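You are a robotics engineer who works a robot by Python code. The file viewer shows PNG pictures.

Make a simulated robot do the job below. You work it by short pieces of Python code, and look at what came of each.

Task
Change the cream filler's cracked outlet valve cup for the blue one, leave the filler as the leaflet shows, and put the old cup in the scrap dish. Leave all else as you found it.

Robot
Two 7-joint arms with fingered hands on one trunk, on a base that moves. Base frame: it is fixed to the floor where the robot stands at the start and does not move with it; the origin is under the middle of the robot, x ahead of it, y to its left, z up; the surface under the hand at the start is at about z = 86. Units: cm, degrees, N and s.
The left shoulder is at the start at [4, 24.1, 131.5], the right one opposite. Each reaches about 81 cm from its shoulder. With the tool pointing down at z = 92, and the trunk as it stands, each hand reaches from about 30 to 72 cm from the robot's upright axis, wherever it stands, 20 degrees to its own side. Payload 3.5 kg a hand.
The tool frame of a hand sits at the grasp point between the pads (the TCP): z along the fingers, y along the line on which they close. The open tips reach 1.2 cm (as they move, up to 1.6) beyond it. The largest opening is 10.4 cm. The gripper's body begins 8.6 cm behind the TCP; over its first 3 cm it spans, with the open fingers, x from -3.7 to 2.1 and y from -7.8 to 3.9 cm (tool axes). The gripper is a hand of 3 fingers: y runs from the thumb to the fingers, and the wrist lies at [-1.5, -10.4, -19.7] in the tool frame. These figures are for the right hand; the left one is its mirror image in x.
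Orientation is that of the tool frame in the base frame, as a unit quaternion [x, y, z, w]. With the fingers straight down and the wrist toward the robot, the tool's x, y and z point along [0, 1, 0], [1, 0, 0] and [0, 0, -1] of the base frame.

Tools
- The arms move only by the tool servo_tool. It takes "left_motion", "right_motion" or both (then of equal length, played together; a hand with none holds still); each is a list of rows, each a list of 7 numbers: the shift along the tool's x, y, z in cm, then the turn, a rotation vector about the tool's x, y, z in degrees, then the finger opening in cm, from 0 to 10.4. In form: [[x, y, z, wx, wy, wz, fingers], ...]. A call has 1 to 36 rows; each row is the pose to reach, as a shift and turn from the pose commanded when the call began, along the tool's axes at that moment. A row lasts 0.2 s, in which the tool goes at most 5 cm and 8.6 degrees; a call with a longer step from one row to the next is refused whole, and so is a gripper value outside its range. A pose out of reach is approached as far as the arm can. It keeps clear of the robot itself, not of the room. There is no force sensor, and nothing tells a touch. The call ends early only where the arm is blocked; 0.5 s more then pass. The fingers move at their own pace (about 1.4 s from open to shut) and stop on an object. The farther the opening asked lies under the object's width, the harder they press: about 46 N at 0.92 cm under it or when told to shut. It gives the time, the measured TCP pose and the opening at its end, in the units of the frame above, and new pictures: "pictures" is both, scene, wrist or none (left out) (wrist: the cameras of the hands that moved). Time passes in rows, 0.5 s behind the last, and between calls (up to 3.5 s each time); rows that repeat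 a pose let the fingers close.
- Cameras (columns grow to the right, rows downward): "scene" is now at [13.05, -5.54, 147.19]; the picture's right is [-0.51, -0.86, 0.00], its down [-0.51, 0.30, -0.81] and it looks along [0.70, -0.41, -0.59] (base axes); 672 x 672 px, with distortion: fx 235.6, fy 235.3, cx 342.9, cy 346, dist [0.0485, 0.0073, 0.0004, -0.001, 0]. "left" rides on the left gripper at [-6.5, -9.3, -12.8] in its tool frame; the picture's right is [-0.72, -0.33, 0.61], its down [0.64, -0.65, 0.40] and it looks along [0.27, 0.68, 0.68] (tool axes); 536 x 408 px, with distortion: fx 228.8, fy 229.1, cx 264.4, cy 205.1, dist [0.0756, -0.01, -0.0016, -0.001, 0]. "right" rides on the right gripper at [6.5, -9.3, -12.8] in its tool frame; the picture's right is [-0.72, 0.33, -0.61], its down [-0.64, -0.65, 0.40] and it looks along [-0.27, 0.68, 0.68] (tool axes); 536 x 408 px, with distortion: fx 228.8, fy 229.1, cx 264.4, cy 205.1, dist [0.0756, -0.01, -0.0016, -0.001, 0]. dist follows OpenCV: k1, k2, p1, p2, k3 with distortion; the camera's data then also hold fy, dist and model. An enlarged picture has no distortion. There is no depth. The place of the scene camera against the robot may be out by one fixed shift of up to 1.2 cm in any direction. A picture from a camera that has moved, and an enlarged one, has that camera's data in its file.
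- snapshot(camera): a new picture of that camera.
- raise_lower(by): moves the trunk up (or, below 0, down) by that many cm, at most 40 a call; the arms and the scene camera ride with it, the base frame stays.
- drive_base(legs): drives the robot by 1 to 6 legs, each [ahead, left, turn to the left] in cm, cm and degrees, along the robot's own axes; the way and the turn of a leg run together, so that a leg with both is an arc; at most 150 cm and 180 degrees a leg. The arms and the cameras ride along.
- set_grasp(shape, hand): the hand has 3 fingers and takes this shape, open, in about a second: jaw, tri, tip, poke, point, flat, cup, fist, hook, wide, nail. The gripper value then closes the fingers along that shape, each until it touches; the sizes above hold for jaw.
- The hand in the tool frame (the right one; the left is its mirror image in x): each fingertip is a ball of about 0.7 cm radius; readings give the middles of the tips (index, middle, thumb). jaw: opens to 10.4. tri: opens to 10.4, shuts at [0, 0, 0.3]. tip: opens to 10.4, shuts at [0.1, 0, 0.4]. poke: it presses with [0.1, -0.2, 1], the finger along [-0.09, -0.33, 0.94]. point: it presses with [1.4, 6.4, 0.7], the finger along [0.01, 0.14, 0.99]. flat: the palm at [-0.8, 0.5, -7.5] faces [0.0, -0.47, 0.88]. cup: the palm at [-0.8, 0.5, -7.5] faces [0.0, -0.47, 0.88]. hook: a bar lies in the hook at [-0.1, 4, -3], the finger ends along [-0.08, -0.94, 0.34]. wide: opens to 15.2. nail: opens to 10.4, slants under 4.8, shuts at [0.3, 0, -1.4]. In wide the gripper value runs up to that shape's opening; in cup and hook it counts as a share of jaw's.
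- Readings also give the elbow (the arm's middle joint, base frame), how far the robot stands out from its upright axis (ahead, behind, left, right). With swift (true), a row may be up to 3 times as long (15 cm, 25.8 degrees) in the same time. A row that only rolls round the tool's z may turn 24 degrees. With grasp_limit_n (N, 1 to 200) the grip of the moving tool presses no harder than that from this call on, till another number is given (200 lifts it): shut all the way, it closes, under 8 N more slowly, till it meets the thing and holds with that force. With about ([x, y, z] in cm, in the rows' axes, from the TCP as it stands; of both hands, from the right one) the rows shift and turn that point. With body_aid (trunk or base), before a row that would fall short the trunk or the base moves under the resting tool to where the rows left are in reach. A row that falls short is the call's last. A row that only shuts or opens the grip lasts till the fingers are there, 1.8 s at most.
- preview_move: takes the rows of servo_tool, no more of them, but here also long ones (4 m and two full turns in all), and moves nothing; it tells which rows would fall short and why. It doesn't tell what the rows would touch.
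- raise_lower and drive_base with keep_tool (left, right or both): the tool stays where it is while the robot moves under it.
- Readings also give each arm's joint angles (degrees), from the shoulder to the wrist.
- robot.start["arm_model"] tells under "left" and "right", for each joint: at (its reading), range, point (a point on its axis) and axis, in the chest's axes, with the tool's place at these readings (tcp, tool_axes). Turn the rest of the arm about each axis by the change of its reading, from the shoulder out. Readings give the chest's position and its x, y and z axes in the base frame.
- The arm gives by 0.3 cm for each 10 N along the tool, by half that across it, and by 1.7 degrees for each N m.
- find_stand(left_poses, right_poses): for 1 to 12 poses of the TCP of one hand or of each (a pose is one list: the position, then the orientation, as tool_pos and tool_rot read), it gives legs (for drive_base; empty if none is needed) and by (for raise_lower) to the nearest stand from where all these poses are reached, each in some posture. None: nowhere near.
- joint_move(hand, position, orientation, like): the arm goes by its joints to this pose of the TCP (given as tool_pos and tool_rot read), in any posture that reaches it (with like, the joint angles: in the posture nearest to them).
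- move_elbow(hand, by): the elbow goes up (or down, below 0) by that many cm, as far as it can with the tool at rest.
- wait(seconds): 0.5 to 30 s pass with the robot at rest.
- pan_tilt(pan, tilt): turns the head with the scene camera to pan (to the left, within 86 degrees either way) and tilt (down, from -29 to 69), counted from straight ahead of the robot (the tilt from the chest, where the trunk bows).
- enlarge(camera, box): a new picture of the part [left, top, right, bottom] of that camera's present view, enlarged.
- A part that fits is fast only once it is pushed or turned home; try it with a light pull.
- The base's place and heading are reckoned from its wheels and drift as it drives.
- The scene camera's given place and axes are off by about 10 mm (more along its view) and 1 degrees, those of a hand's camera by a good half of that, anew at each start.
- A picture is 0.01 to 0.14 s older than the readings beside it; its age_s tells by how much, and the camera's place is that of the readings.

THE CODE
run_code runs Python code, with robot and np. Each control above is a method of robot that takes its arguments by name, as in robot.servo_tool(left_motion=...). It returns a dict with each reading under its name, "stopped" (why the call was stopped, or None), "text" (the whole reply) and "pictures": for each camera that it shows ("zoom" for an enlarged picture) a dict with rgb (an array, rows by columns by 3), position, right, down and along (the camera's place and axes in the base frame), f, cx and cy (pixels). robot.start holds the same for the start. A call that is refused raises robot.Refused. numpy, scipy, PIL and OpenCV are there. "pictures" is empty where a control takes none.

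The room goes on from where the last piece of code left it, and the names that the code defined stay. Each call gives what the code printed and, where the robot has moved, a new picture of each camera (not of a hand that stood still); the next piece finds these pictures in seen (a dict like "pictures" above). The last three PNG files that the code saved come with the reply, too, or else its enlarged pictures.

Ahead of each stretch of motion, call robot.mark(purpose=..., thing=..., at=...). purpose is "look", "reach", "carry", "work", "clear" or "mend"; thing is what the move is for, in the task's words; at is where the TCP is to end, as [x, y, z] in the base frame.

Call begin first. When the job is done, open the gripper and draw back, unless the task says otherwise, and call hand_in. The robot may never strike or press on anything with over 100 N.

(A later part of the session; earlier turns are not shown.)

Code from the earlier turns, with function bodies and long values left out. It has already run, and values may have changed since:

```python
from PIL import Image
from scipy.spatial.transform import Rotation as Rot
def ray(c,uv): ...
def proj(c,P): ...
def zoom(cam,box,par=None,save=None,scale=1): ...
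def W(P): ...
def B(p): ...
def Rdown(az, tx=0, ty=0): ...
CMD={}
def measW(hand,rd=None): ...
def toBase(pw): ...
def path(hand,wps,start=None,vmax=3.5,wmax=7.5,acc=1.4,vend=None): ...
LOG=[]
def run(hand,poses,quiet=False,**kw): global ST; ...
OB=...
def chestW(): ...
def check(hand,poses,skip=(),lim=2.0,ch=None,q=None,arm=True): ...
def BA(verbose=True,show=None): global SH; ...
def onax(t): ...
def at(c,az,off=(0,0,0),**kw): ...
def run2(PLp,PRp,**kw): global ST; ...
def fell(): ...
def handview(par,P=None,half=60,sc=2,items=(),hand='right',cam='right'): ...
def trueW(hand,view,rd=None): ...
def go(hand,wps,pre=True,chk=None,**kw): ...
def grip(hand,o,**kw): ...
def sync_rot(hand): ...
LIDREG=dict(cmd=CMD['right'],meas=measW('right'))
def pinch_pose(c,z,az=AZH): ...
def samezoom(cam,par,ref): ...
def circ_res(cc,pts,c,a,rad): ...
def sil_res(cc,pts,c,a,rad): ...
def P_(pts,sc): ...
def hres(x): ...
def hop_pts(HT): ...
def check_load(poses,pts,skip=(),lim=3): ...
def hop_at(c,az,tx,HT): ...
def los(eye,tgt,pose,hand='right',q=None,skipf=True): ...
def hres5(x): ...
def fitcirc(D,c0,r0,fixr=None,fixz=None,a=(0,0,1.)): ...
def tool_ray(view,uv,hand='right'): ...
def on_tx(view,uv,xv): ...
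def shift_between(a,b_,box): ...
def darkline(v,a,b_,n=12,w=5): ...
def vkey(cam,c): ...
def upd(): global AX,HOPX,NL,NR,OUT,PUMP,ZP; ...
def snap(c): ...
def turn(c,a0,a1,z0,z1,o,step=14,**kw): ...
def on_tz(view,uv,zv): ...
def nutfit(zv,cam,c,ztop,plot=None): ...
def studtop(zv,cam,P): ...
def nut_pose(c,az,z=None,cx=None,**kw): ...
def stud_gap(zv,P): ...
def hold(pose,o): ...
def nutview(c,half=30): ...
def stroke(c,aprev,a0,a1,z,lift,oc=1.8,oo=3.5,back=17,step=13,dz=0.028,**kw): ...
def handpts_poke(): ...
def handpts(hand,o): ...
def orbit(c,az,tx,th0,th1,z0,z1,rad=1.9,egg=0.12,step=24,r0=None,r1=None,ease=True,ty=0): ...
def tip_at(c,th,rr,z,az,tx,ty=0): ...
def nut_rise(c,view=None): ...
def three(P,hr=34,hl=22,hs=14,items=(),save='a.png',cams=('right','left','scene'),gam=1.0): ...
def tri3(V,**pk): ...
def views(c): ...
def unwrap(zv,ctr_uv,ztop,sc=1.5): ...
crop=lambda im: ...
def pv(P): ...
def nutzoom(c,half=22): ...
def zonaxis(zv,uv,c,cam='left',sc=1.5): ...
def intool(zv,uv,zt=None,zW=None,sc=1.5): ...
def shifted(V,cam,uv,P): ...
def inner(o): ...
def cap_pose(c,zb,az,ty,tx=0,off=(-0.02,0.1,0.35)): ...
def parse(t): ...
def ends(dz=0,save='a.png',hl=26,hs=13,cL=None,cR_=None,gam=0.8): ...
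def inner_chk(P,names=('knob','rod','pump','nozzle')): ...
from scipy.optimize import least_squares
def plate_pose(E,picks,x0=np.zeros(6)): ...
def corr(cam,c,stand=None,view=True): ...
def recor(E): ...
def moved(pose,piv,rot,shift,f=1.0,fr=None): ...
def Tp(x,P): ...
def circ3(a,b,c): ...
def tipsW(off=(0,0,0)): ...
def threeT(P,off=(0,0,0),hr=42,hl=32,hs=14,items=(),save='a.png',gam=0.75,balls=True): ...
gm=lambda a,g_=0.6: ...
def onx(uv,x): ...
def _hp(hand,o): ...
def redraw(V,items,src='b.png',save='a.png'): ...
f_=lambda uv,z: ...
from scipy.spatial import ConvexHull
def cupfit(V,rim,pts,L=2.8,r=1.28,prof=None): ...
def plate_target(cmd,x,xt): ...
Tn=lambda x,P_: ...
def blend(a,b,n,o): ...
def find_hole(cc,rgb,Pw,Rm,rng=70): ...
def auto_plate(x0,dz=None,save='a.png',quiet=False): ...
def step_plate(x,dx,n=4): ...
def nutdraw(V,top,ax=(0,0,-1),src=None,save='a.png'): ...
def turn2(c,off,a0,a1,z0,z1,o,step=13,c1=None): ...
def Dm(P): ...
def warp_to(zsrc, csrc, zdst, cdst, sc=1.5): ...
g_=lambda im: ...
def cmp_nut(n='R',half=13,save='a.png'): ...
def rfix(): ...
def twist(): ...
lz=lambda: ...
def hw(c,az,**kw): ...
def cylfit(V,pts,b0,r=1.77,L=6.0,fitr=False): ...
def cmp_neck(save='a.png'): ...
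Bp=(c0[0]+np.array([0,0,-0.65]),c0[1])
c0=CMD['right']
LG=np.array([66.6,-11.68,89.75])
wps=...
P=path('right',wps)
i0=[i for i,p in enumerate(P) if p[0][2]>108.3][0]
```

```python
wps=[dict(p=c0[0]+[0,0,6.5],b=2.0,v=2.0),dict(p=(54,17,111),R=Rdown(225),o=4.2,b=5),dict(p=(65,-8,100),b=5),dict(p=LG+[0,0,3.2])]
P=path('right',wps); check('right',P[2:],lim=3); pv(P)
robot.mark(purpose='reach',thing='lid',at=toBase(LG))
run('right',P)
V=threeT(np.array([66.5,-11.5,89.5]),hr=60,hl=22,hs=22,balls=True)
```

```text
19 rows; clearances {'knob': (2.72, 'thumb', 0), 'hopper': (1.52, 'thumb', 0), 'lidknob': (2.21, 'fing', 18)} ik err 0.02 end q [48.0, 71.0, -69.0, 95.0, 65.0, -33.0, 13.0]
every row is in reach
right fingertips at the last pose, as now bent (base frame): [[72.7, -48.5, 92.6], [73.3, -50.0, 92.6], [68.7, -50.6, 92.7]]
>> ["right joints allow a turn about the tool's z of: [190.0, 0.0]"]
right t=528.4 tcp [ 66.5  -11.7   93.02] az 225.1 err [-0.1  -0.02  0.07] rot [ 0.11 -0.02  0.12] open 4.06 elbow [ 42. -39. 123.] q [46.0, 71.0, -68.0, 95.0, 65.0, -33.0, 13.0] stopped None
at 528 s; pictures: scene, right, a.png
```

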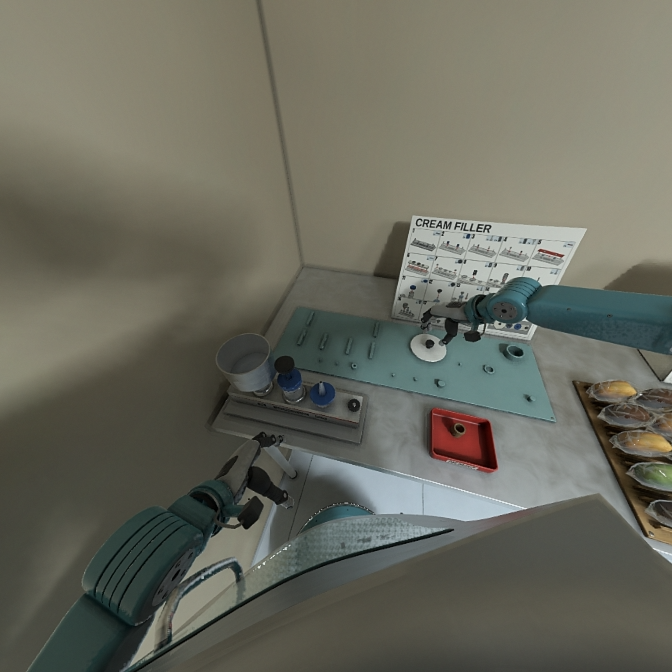

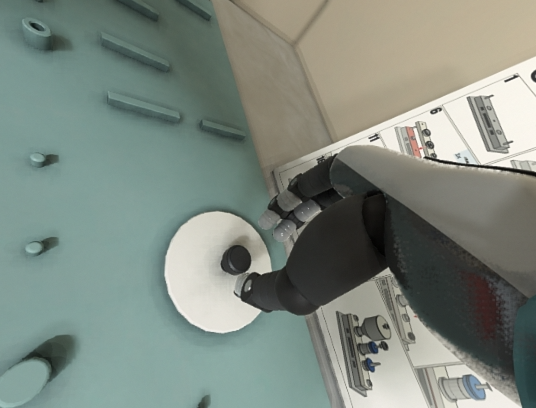

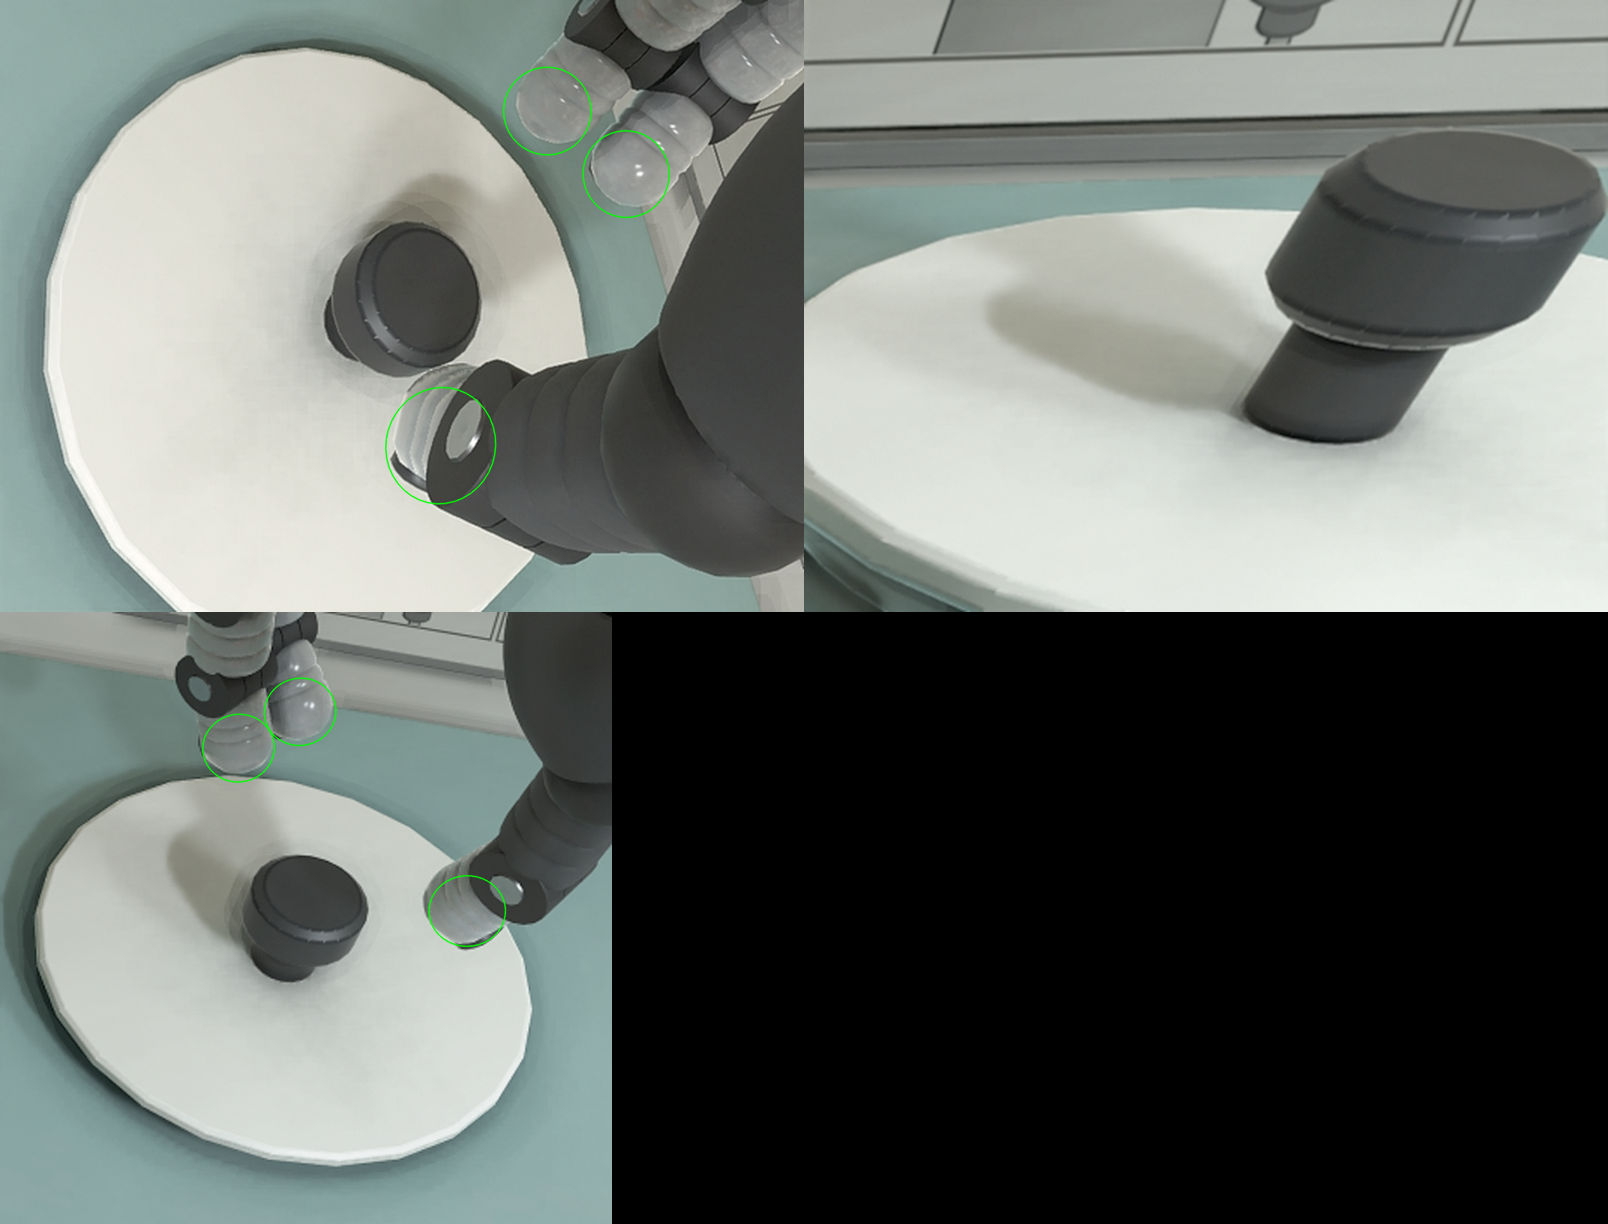

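```python
K=tri3(V,left=(1470,168),scene=(312,892))
K2=tri3(V,right=(425,289),scene=(312,892))
K3=tri3(V,right=(425,289),left=(1470,168))
m=measW('right'); print('in tool',(K2-m[0])@m[1], tipsW((0,0,0)))
s=snap('scene')
z1=zoom('scene',[260,280,420,440],s); z2=zoom('scene',[400,300,570,470],s); z3=zoom('scene',[205,315,375,485],s)
Image.fromarray(np.vstack([np.hstack([z1['rgb'],z2['rgb']]),np.hstack([z3['rgb'],z3['rgb']*0])])).save('b.png')
VH=threeT(np.array([41.71,28.72,105.5]),hr=60,hl=72,hs=36,balls=False,save='c.png')
```

```text
tri [ 66.53 -11.39  90.23] [0.01, 0.01]
tri [ 66.48 -11.36  90.33] [0.03, 0.03]
tri [ 66.55 -11.36  90.25] [0.03, 0.03]
in tool [0.24 0.22 2.69] [[ 68.07  -9.25  92.56]
 [ 69.23 -10.47  92.69]
 [ 64.52 -13.66  92.7 ]]
at 528 s; pictures: b.png, c.png
```

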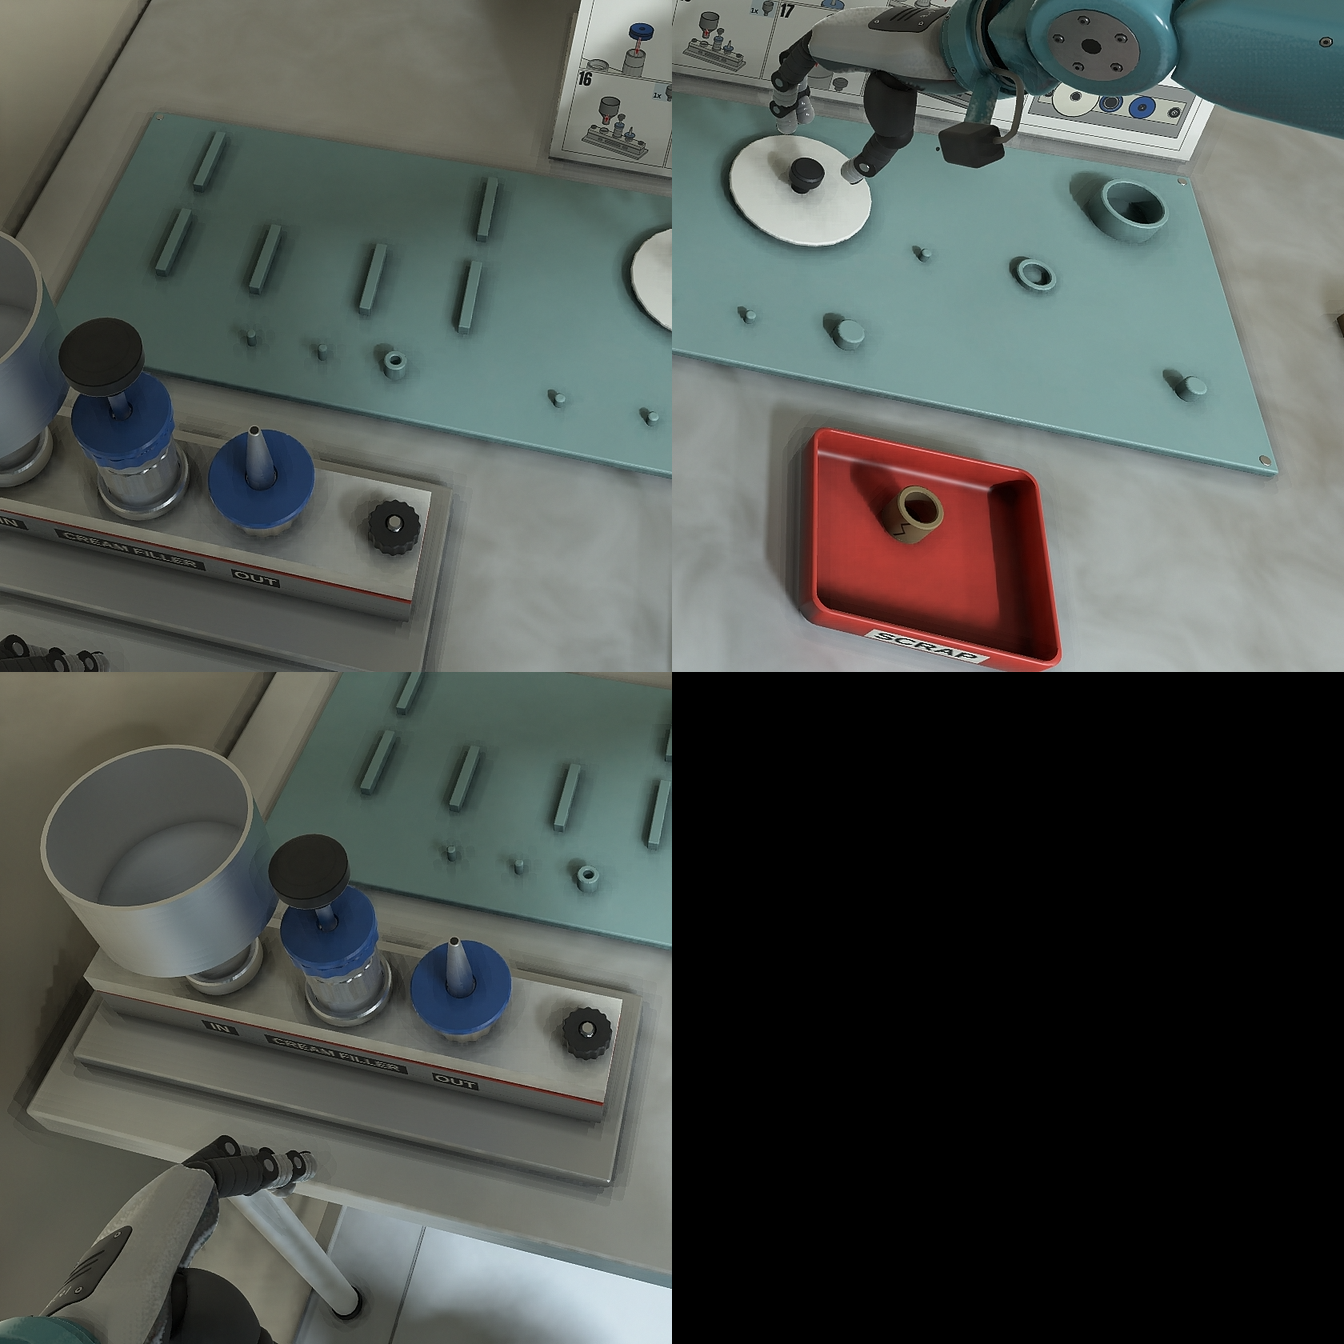

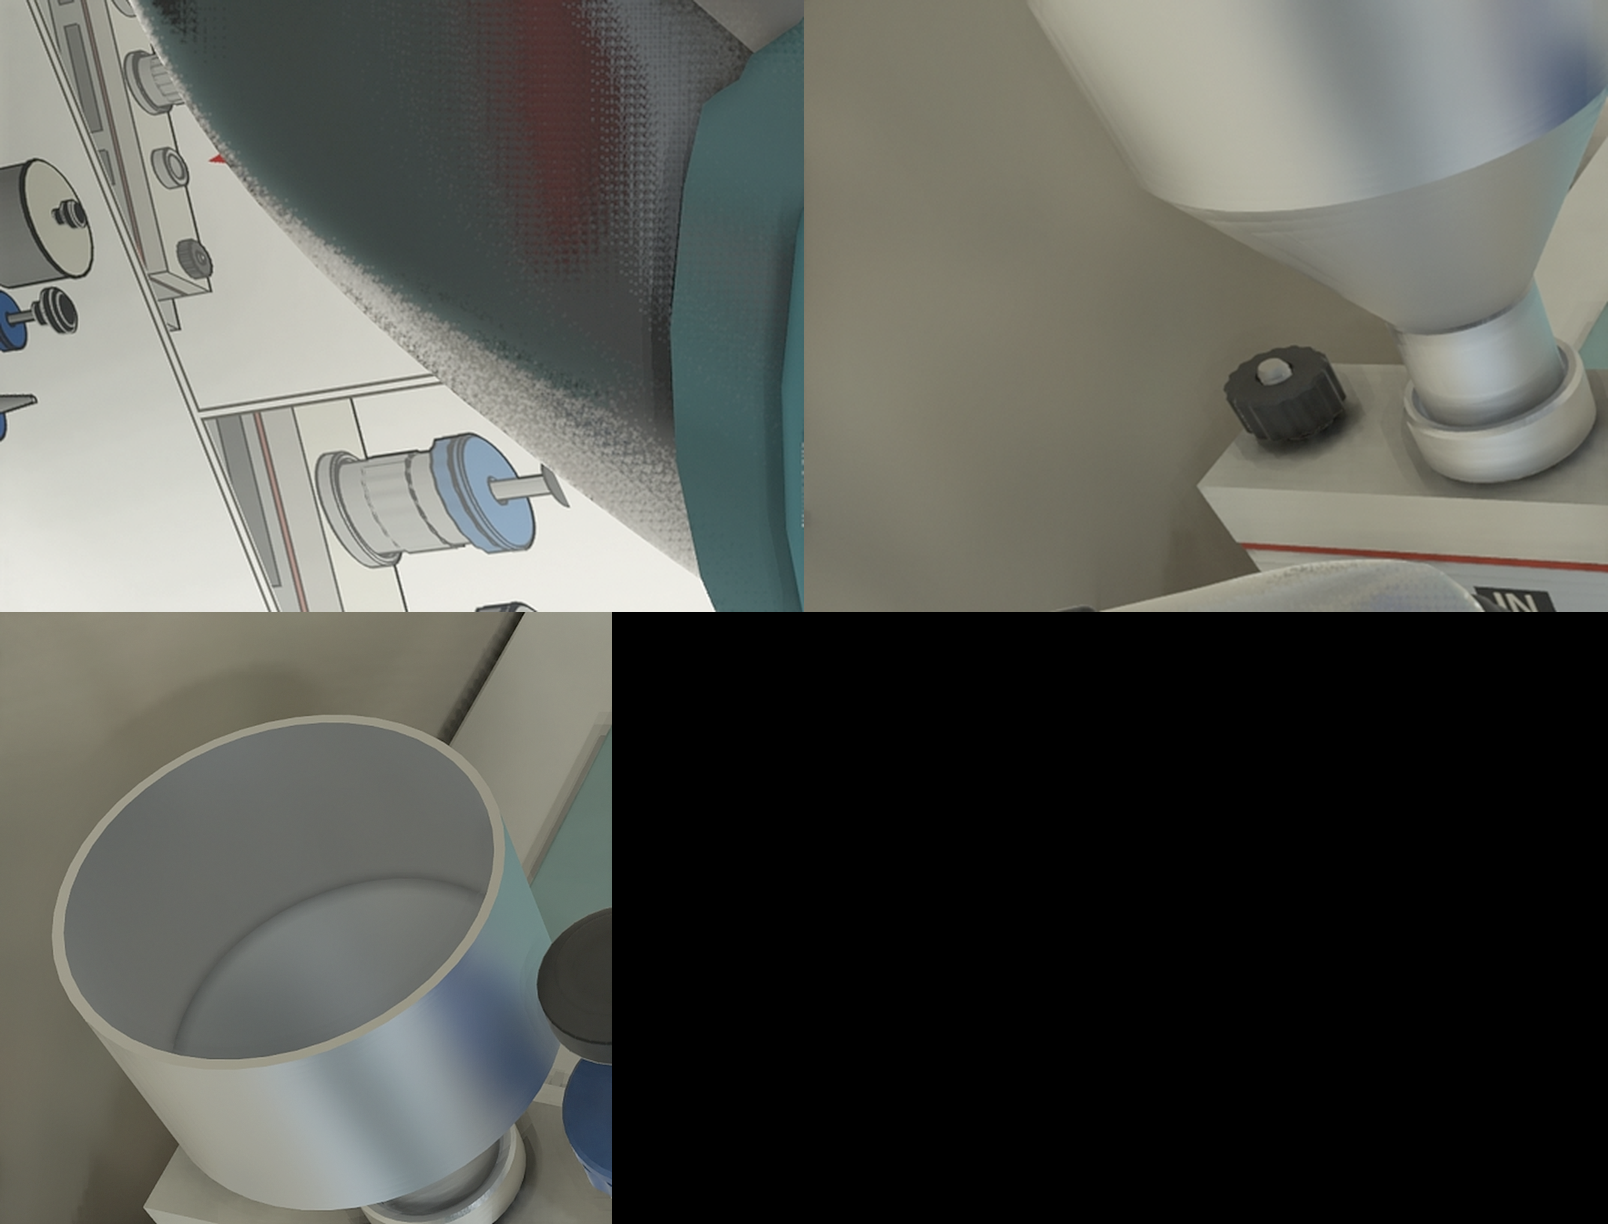

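```python
LG=np.array([66.36,-11.45,89.8])
robot.mark(purpose='reach',thing='lid',at=toBase(LG))
P=path('right',[dict(p=LG,R=Rdown(225),v=1.5)])
run('right',P+hold((LG,Rdown(225)),0),grasp_limit_n=46)
V=threeT(np.array([66.5,-11.5,89.5]),hr=60,hl=22,hs=22,balls=False)
```

```text
>> ["right joints allow a turn about the tool's z of: [180.0, 0.0]"]
right t=530.8 tcp [ 66.33 -11.39  89.83] az 224.9 err [-0.03  0.06  0.03] rot [ 0.09 -0.13 -0.14] open 1.52 elbow [ 43. -38. 122.] q [44.0, 68.0, -68.0, 91.0, 62.0, -29.0, 14.0] stopped None
at 531 s; pictures: scene, right, a.png
```

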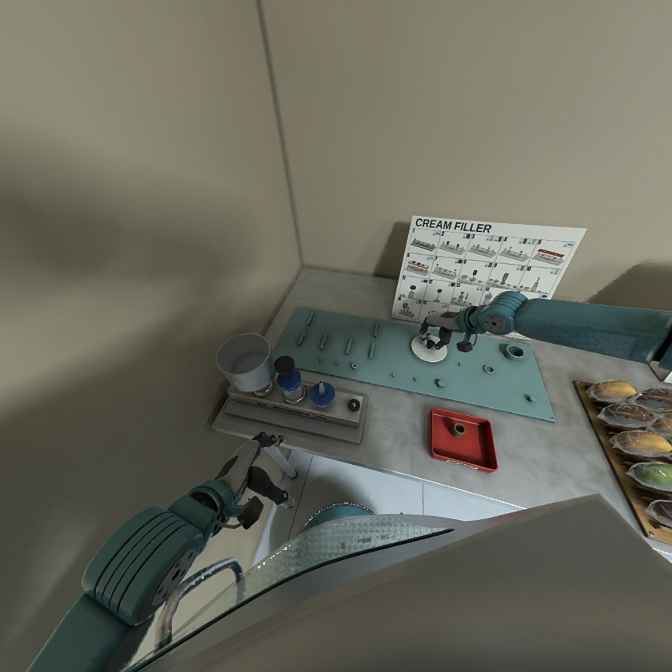

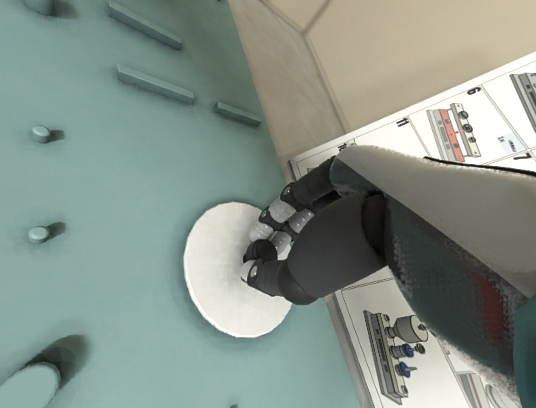

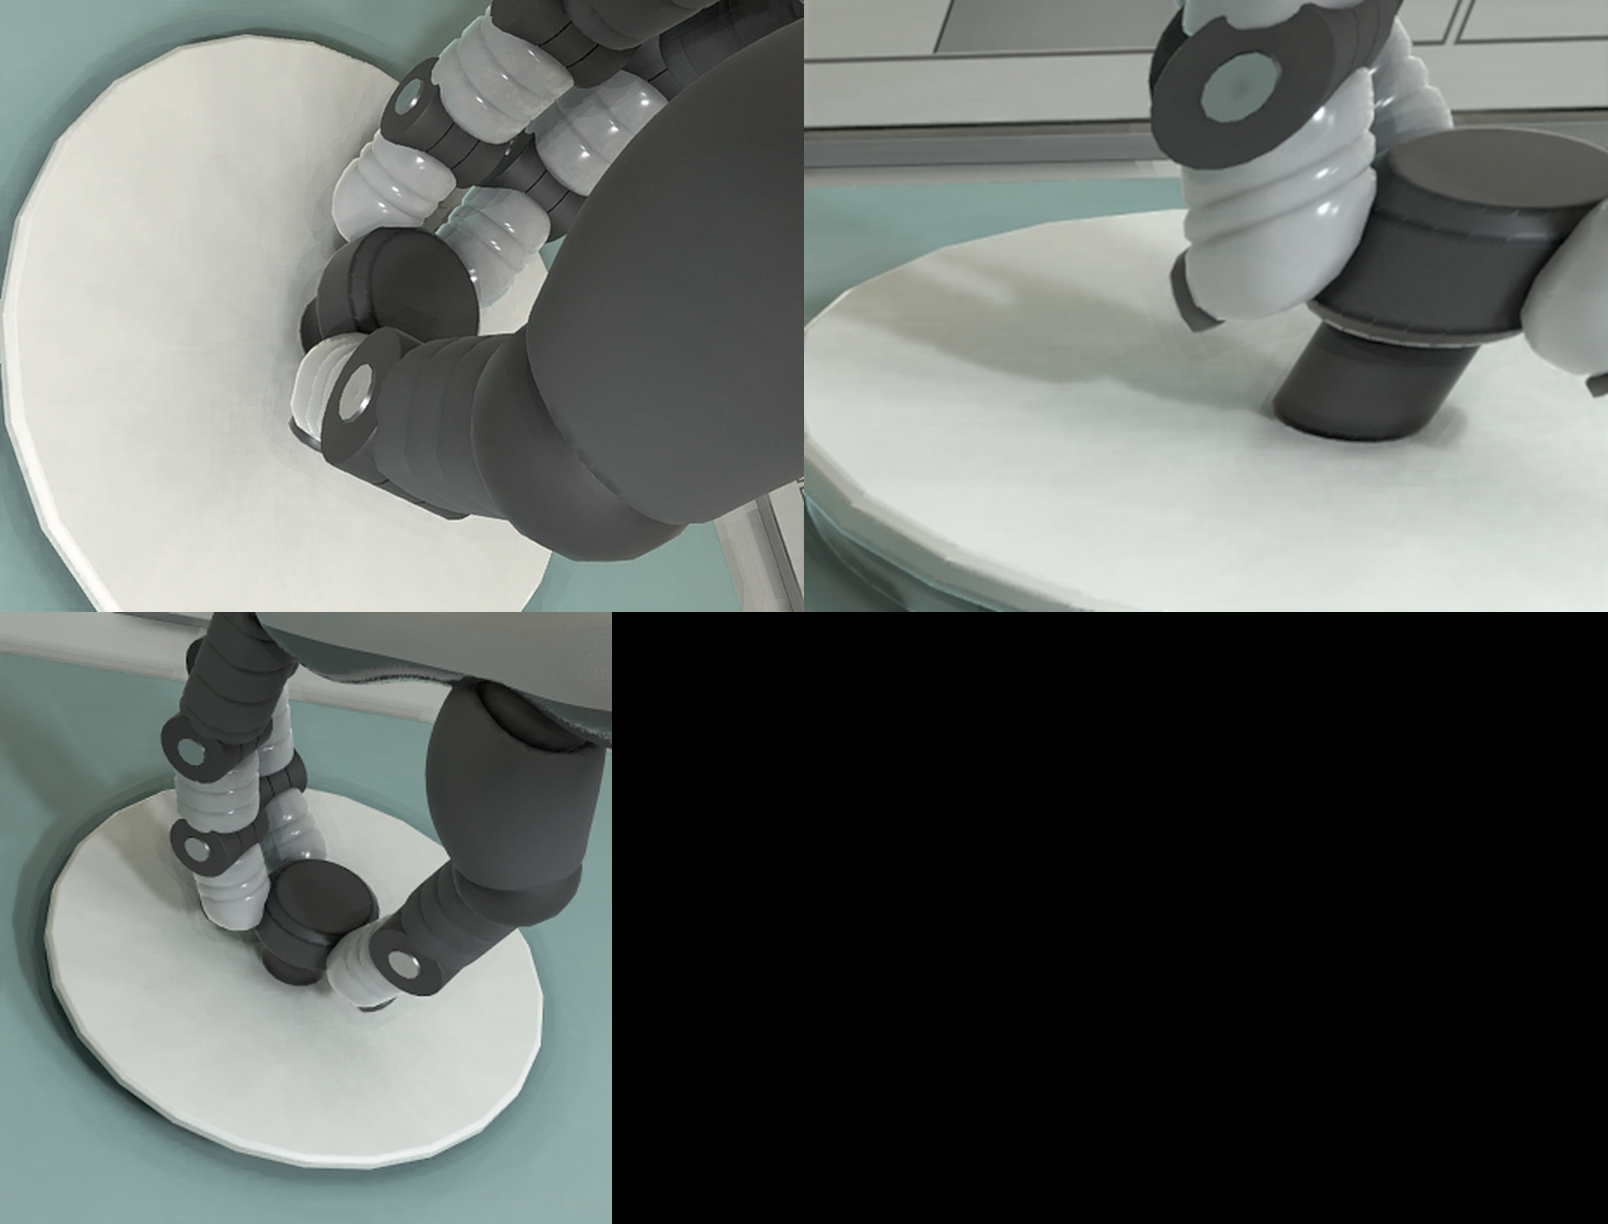

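```python
K=tri3(V,left=(1505,167),scene=(323,896))
m=measW('right'); KT=(K-m[0])@m[1]; print('knob in tool',KT, K-m[0])
LIDV0=V
rim=[(53,935),(70,860),(130,790),(230,733),(335,715),(420,730),(485,780),(504,850),(480,935),(420,1003),(330,1053),(230,1069),(140,1056),(75,1005)]
inner=[(64,930),(330,723),(493,850),(230,1059),(130,801),(420,739),(420,991),(110,1030)]
def rimres(x,pts,z):
    q=VH['scene'][1](pts); out=[]
    for u in q:
        o,d=ray(VH['scene'][0],u); X=W(o+d*(B((0,0,z))[2]-o[2])/d[2]); out.append(np.linalg.norm(X[:2]-x[:2])-x[2])
    return np.array(out)
for z in (106.6,106.75,106.9):
    for pts in (rim,inner):
        s=least_squares(rimres,[41.7,28.7,4.9],args=(pts,z)); print(z,s.x,s.fun.round(2))
```

```text
tri [ 66.41 -11.61  90.28] [0.01, 0.01]
knob in tool [-0.21 -0.1  -0.45] [ 0.08 -0.22  0.45]
106.6 [41.83 28.85  5.02] [-0.03  0.06  0.02  0.01 -0.02 -0.   -0.   -0.05  0.01  0.05  0.05 -0.05 -0.01 -0.04]
106.6 [41.82 28.85  4.78] [-0.03 -0.02 -0.04 -0.06  0.01  0.03  0.05  0.05]
106.75 [41.74 28.75  5.  ] [-0.03  0.06  0.02  0.01 -0.02 -0.   -0.   -0.05  0.01  0.05  0.05 -0.04 -0.01 -0.04]
106.75 [41.73 28.76  4.76] [-0.03 -0.02 -0.04 -0.06  0.01  0.03  0.05  0.05]
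106.9 [41.65 28.65  4.98] [-0.03  0.06  0.02  0.01 -0.02 -0.   -0.   -0.05  0.01  0.05  0.05 -0.04 -0.01 -0.04]
106.9 [41.64 28.66  4.74] [-0.03 -0.02 -0.04 -0.05  0.01  0.03  0.05  0.05]
at 531 s; pictures: none, as the robot has not moved
```

```python
RIM=np.array([41.74,28.75]); LO=K-m[0]
t=np.linspace(0,2*np.pi,24)
LIDP=np.vstack([KT+np.c_[r*np.cos(t),r*np.sin(t),h+0*t] for r,h in ((5.2,2.3),(5.2,2.6),(4.65,3.36),(2.5,3.36))])
LH=np.r_[RIM-LO[:2],110.5]
c0=CMD['right']
wps=[dict(p=c0[0]+[0,0,6],b=3,v=2.2),dict(p=(63,-3,103),b=5,v=3.2),dict(p=(53,18,112.5),b=5,v=3.2),dict(p=LH+[0,0,2.6],b=2.5,v=3.0),dict(p=LH,v=1.2)]
P=path('right',wps,acc=1.1)
check('right',P,skip=('lid','lidknob'),lim=3); check_load(P[2:],LIDP,skip=('lid','lidknob')); pv(P)
print([np.round(p[0],1).tolist() for p in P])
```

```text
23 rows; clearances {'mat': (2.54, 'fing', 0), 'hopper': (2.65, 'fing', 22)} ik err 0.01 end q [75.0, 3.0, -74.0, 99.0, 38.0, -94.0, 68.0]
load clearances {'hopper': (0.79, 20), 'knob': (2.13, 20)}
every row is in reach
right fingertips at the last pose, as now bent (base frame): [[65.7, -1.3, 110.0], [66.6, -3.0, 110.0], [63.4, -3.1, 110.2]]
[[66.4, -11.4, 90.5], [66.4, -11.4, 92.3], [66.3, -11.3, 94.4], [65.9, -10.3, 96.5], [65.1, -8.2, 98.6], [64.1, -5.9, 100.5], [63.1, -3.5, 102.3], [62.0, -0.9, 103.8], [60.8, 1.7, 105.1], [59.5, 4.3, 106.3], [58.2, 7.0, 107.5], [57.0, 9.7, 108.7], [55.7, 12.3, 109.9], [54.4, 15.0, 111.1], [52.8, 17.6, 112.0], [51.0, 19.8, 112.5], [48.9, 22.0, 112.7], [46.8, 24.0, 112.8], [44.6, 26.1, 112.9], [42.6, 28.1, 113.1], [41.7, 28.9, 112.4], [41.7, 29.0, 111.2], [41.7, 29.0, 110.5]]
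at 531 s; pictures: scene
```

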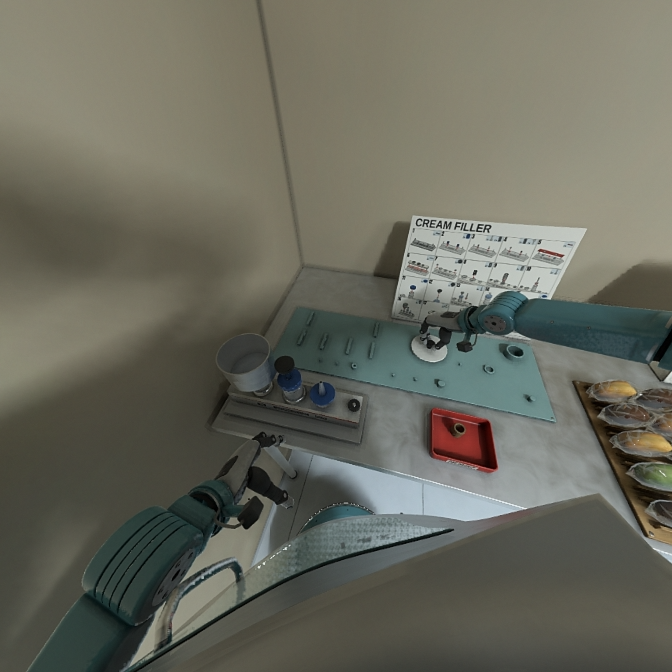

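```python
LH=np.r_[RIM-LO[:2],110.8]
wps=[dict(p=c0[0]+[0,0,6],b=3,v=2.2),dict(p=(63,-3,103),b=5,v=3.2),dict(p=(53.5,18,112.5),b=5,v=3.2),dict(p=LH+[0,0,2.3],b=2.5,v=3.0),dict(p=LH,v=1.2)]
robot.mark(purpose='carry',thing='lid',at=toBase(np.r_[LH[:2],108.85]))
go('right',wps,acc=1.1)
V=threeT(np.array([41.74,28.75,107.8]),hr=100,hl=72,hs=36,balls=False,save='b.png')
```

```text
>> ["right joints allow a turn about the tool's z of: [80.0, -130.0]"]
right t=535.9 tcp [ 41.54  29.03 110.51] az 224.9 err [-0.12  0.06 -0.29] rot [-0.02 -0.11 -0.14] open 0.0 elbow [ 46.  -5. 123.] q [76.0, 3.0, -75.0, 99.0, 39.0, -94.0, 68.0] stopped None
at 538 s; pictures: scene, right, b.png
```

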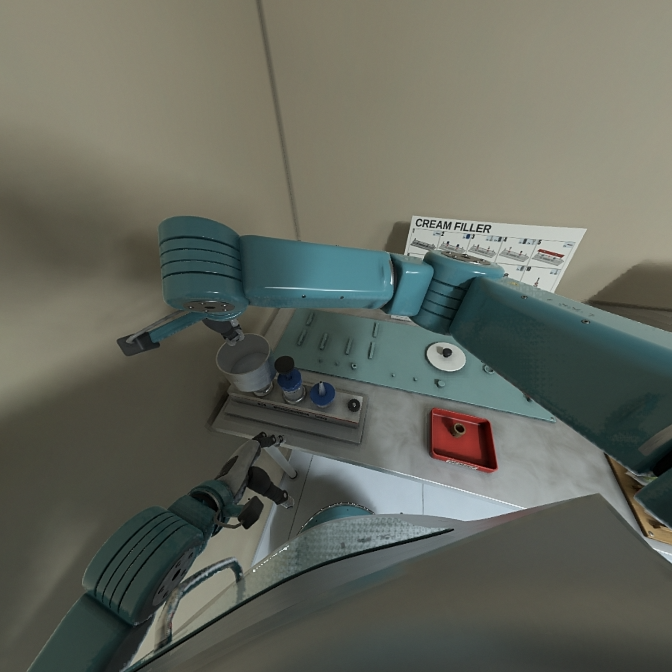

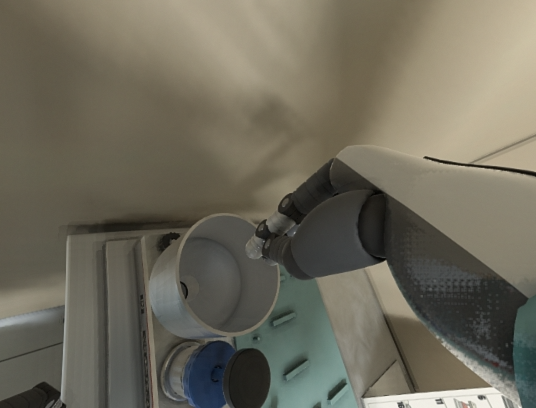

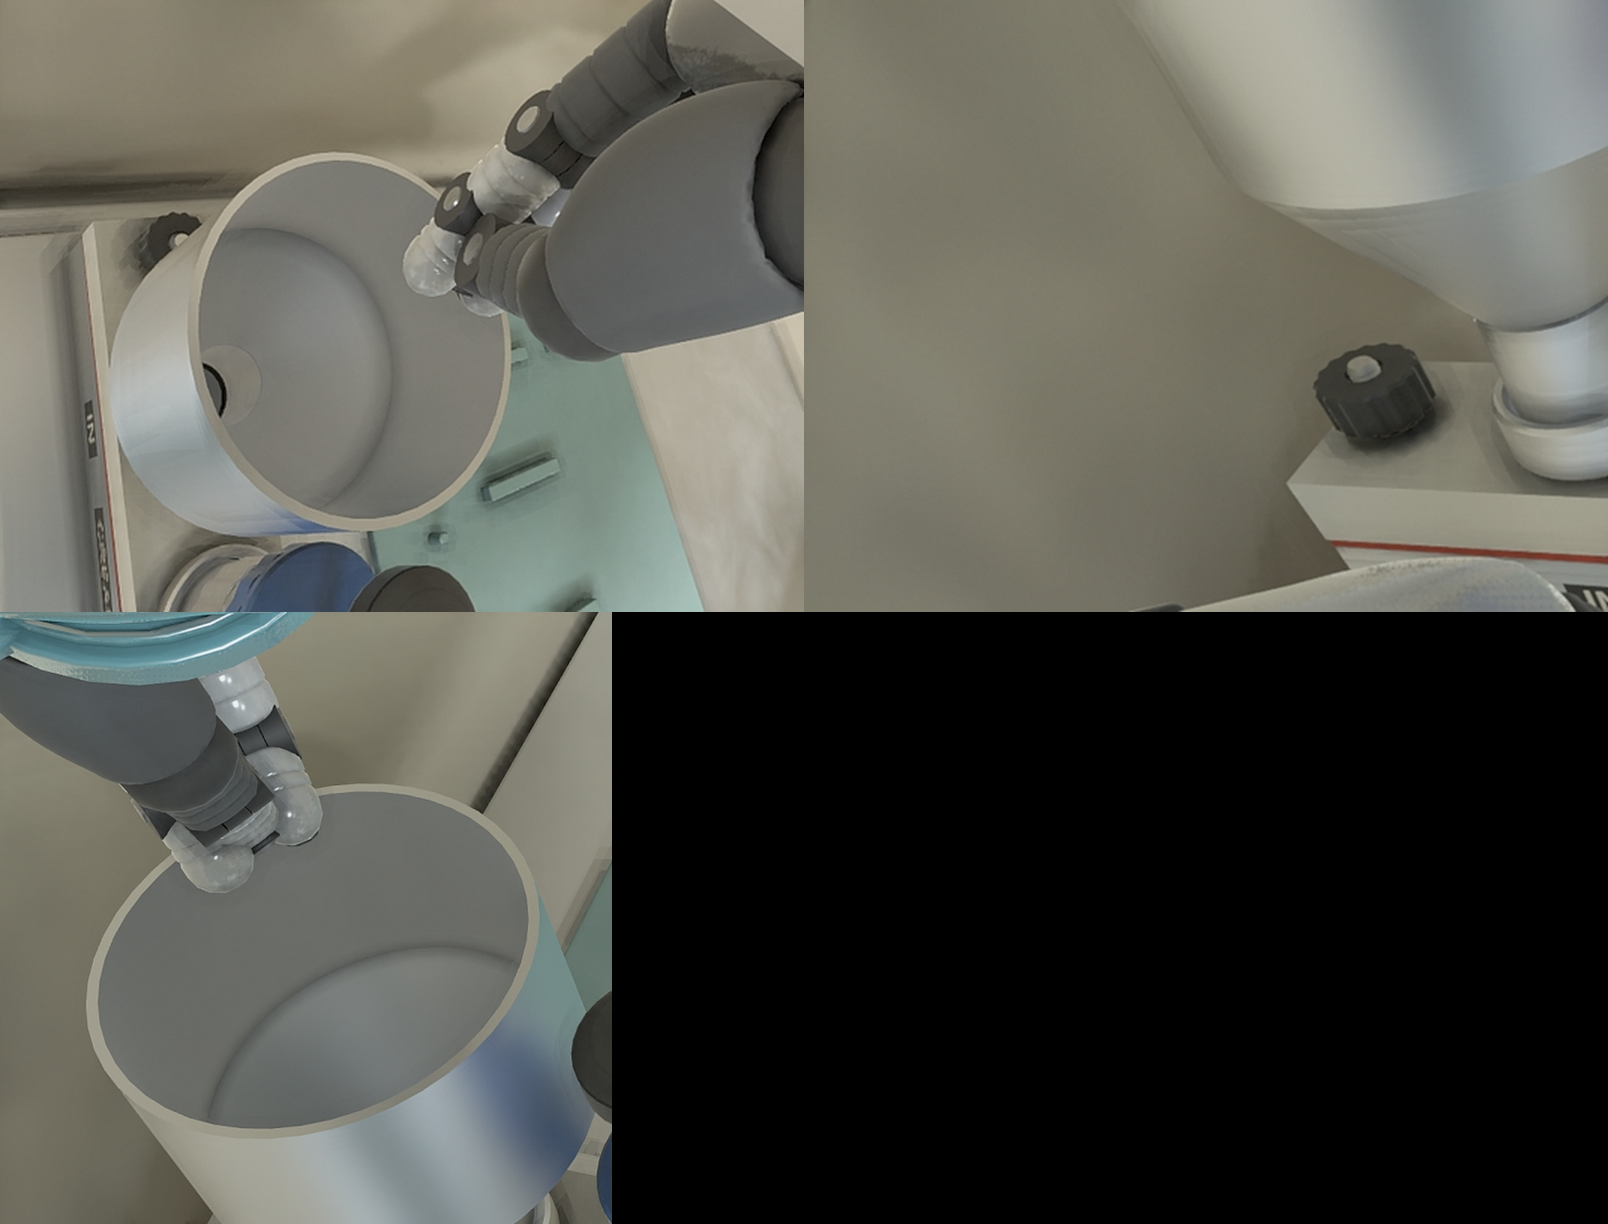

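```python
print(LOG[-1][:1500])
V=threeT(np.array([64.5,-16.5,88.5]),hr=100,hl=34,hs=28,balls=False,save='b.png')
```

```text
time_s: 535.9
left_tool_pos: [46.39, -6.47, 92.11]
left_tool_rot: [0.615, 0.737, -0.24, 0.146]
left_opening: 10.37
left_shape: jaw
left_fingertips: [[-0.62, 5.75, 0.27], [1.12, 5.87, 0.36], [0.02, -5.88, 0.17]]
left_joint angles: [-16.8, 22.5, -32.7, 137.2, 4.8, -69.2, 57.7]
left_elbow: [15.49, 20.01, 103.91]
right_tool_pos: [65.04, -2.36, 110.51]
right_tool_rot: [0.571, 0.821, 0.0, 0.001]
right_opening: 0.0
right_shape: jaw
right_fingertips: [[0.67, -0.3, 0.06], [-1.12, 0.37, 0.3], [-0.17, 0.49, -0.18]]
right_joint angles: [76.0, 3.1, -74.9, 99.3, 39.0, -94.1, 68.4]
right_elbow: [55.42, -34.94, 123.3]
right joints allow a turn about the tool's z of: [80.0, -130.0]
trunk travel left (down, up): [-41.1, 34.3]
robot x, y, heading: [20.7, -13.68, 3.7]
stands out: [49.6, 24.0, 41.2, 30.1]
chest position: [22.95, -13.55, 131.67]
chest axes: [[0.9965, 0.0626, -0.0561], [-0.0627, 0.998, 0.0], [0.056, 0.0036, 0.9984]]
head pan, tilt: [-15.0, 52.0]
at 542 s; pictures: b.png
```

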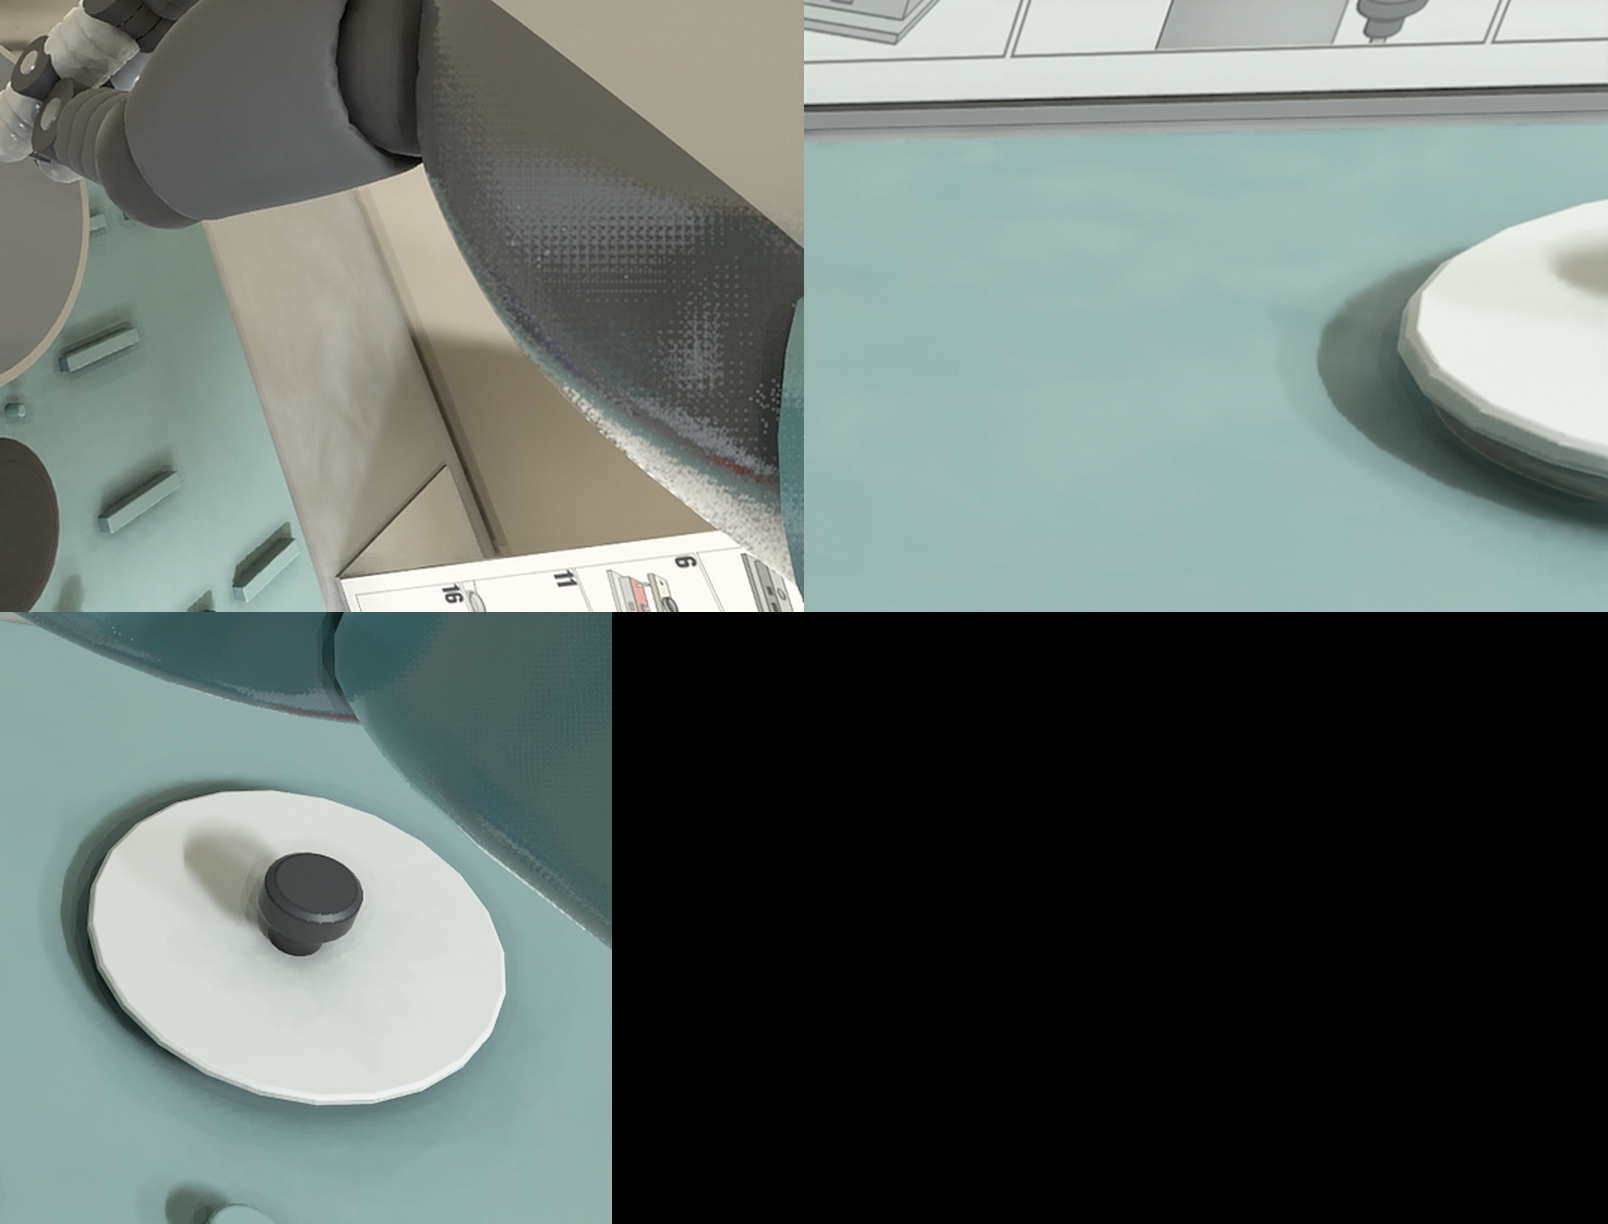

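```python
import re
def lg(i):
    d={}
    for l in LOG[i].split('\n'):
        for k in ('time_s','right_tool_pos','right_opening','right_fingertips','right_shape'):
            if l.startswith(k): d[k]=l.split(':',1)[1].strip()
    return d
for i in range(len(LOG)):
    d=lg(i)
    try:
        if 1.2<float(d['right_opening'])<1.7 and float(d['time_s'])<120: print(i,d)
    except Exception as e: pass
print(len(LOG)-2,lg(len(LOG)-2))
# lid pose: outline of the flange
def lidfit(V,pts,knob,c0,r=5.2,h=2.3,fitr=False):
    t=np.linspace(0,2*np.pi,200)
    def model(x):
        ax=np.array([x[3],x[4],1.]); ax/=np.linalg.norm(ax); e1=np.cross(ax,[0,1,0]); e1/=np.linalg.norm(e1); e2=np.cross(ax,e1); rr=r+(x[5] if fitr else 0)
        return np.vstack([c0+x[:3]-ax*hh+rr*(np.outer(np.cos(t),e1)+np.outer(np.sin(t),e2)) for hh in (h,h+0.25)])
    def res(x):
        M=model(x); out=[]
        for c,uv in pts.items():
            hh=ConvexHull(proj(V[c][0],B(M))).equations; q=V[c][1](uv); out+=list((q@hh[:,:2].T+hh[:,2]).max(1))
        for c,uv in knob.items(): out+=list(2*(proj(V[c][0],B(c0+x[:3]))-V[c][1](uv)))
        return np.r_[out,x[5]*5]
    s=least_squares(res,np.zeros(6),x_scale=[.1,.1,.1,.01,.01,.1]); print('knob top',c0+s.x[:3],'lean deg',np.degrees(s.x[3:5]),'dr',s.x[5],'res',s.fun.round(1)); return c0+s.x[:3],s.x[3:5]
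pts={'scene':[(88,925),(108,856),(175,802),(270,790),(375,815),(460,869),(504,952),(495,1025),(425,1090),(340,1105),(255,1094),(160,1046),(105,980)],
     'left':[(1399,335),(1425,280),(1500,232),(1590,203),(1430,398),(1520,446),(1595,472)]}
lidfit(V,pts,{'scene':(315,883)},np.array([64.5,-16.5,90.3]),fitr=True)
pts0={'scene':[(45,935),(70,856),(145,800),(525,920),(543,1010),(520,1090),(440,1150),(345,1168),(255,1155),(135,1095),(60,1005)],
     'left':[(850,285),(950,243),(1100,215),(830,500),(1000,597)]}
lidfit(LIDV0,pts0,{'scene':(323,896),'left':(1505,167)},np.array([66.4,-11.6,90.3]),fitr=True)
```

```text
4 {'time_s': '15.7', 'right_tool_pos': '[64.98, -3.19, 108.92]', 'right_opening': '1.4', 'right_shape': 'jaw', 'right_fingertips': '[[0.64, 1.57, 0.42], [-1.22, 1.19, 0.24], [0.02, -1.67, 0.34]]'}
5 {'time_s': '16.9', 'right_tool_pos': '[65.22, -3.07, 111.36]', 'right_opening': '1.39', 'right_shape': 'jaw', 'right_fingertips': '[[0.64, 1.57, 0.42], [-1.26, 1.03, 0.35], [0.02, -1.67, 0.34]]'}
6 {'time_s': '21.3', 'right_tool_pos': '[70.95, -49.72, 91.09]', 'right_opening': '1.33', 'right_shape': 'jaw', 'right_fingertips': '[[0.54, 1.59, 0.36], [-1.04, 1.26, 0.45], [0.02, -1.67, 0.34]]'}
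7 {'time_s': '22.4', 'right_tool_pos': '[70.96, -49.82, 89.77]', 'right_opening': '1.33', 'right_shape': 'jaw', 'right_fingertips': '[[0.54, 1.59, 0.36], [-1.04, 1.26, 0.45], [0.02, -1.67, 0.34]]'}
21 {'time_s': '51.7', 'right_tool_pos': '[55.67, -22.71, 94.03]', 'right_opening': '1.39', 'right_shape': 'jaw', 'right_fingertips': '[[0.72, 1.08, 0.32], [-1.24, 1.59, 0.37], [-0.11, -1.74, 0.18]]'}
211 {'time_s': '530.8', 'right_tool_pos': '[70.84, -49.42, 89.83]', 'right_opening': '1.52', 'right_shape': 'jaw', 'right_fingertips': '[[0.75, 1.1, 0.41], [-1.13, 1.32, 0.42], [-0.09, -1.68, 0.19]]'}
knob top [ 63.91 -15.85  90.78] lean deg [1.48 5.95] dr -0.06939392348285134 res [ 0.3 -0.2  2.8  0.3 -0.5  2.3 -0.8  0.4  1.2 -0.9 -0.1 -0.3 -1.7 -0.4  0.  -1.1 -1.1  0.3 -1.3  0.1  1.6 -1.6 -0.3]
knob top [ 66.46 -11.64  90.29] lean deg [ 0.21 -0.18] dr -0.04123348024041795 res [ 0.7 -0.6 -3.8 11.1  0.9  1.9 -1.9 -0.7 -0.5  0.7  2.1 -0.3  1.2  2.6 -8.  -5.3  4.7 -3.6  3.6 -4.8 -0.2]
at 542 s; pictures: none, as the robot has not moved
```

```python
KL=np.array([63.91,-15.85,90.78]); axl=np.array([0.026,0.104,1.]); axl/=np.linalg.norm(axl)
Q=Rot.from_rotvec(np.cross([0,0,1],axl)).as_matrix(); RL=Q@Rdown(225)
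LG=KL-RL@np.array([0.05,0.0,-0.5])
OB['lid']=('c',63.7,-16.1,5.3,86,89.0); OB['lidknob']=('c',63.9,-15.85,1.3,86,90.8)
c0=CMD['right']
wps=[dict(p=(54,17,111),o=4.2,b=5),dict(p=(63.5,-9,101),R=RL,b=5),dict(p=LG+axl*3.0)]
P=path('right',wps); check('right',P,lim=3); pv(P)
robot.mark(purpose='mend',thing='lid',at=toBase(LG))
run('right',P)
V=threeT(KL-[0,0,0.7],hr=60,hl=22,hs=22,balls=True)
```

```text
19 rows; clearances {'hopper': (2.96, 'fing', 0), 'lidknob': (1.85, 'fing', 18), 'lid': (2.93, 'fing', 18)} ik err 0.01 end q [48.0, 77.0, -71.0, 101.0, 63.0, -37.0, 16.0]
every row is in reach
right fingertips at the last pose, as now bent (base frame): [[66.4, -51.9, 93.2], [67.6, -53.2, 93.1], [67.3, -52.3, 93.4]]
>> ["right joints allow a turn about the tool's z of: [170.0, -160.0]"]
right t=548.6 tcp [ 63.99 -15.62  93.31] az 225.1 err [-0.02  0.01  0.04] rot [-0.12 -0.14  0.22] open 4.08 elbow [ 41. -41. 126.] q [48.0, 77.0, -71.0, 102.0, 62.0, -37.0, 16.0] stopped None
at 549 s; pictures: scene, right, a.png
```

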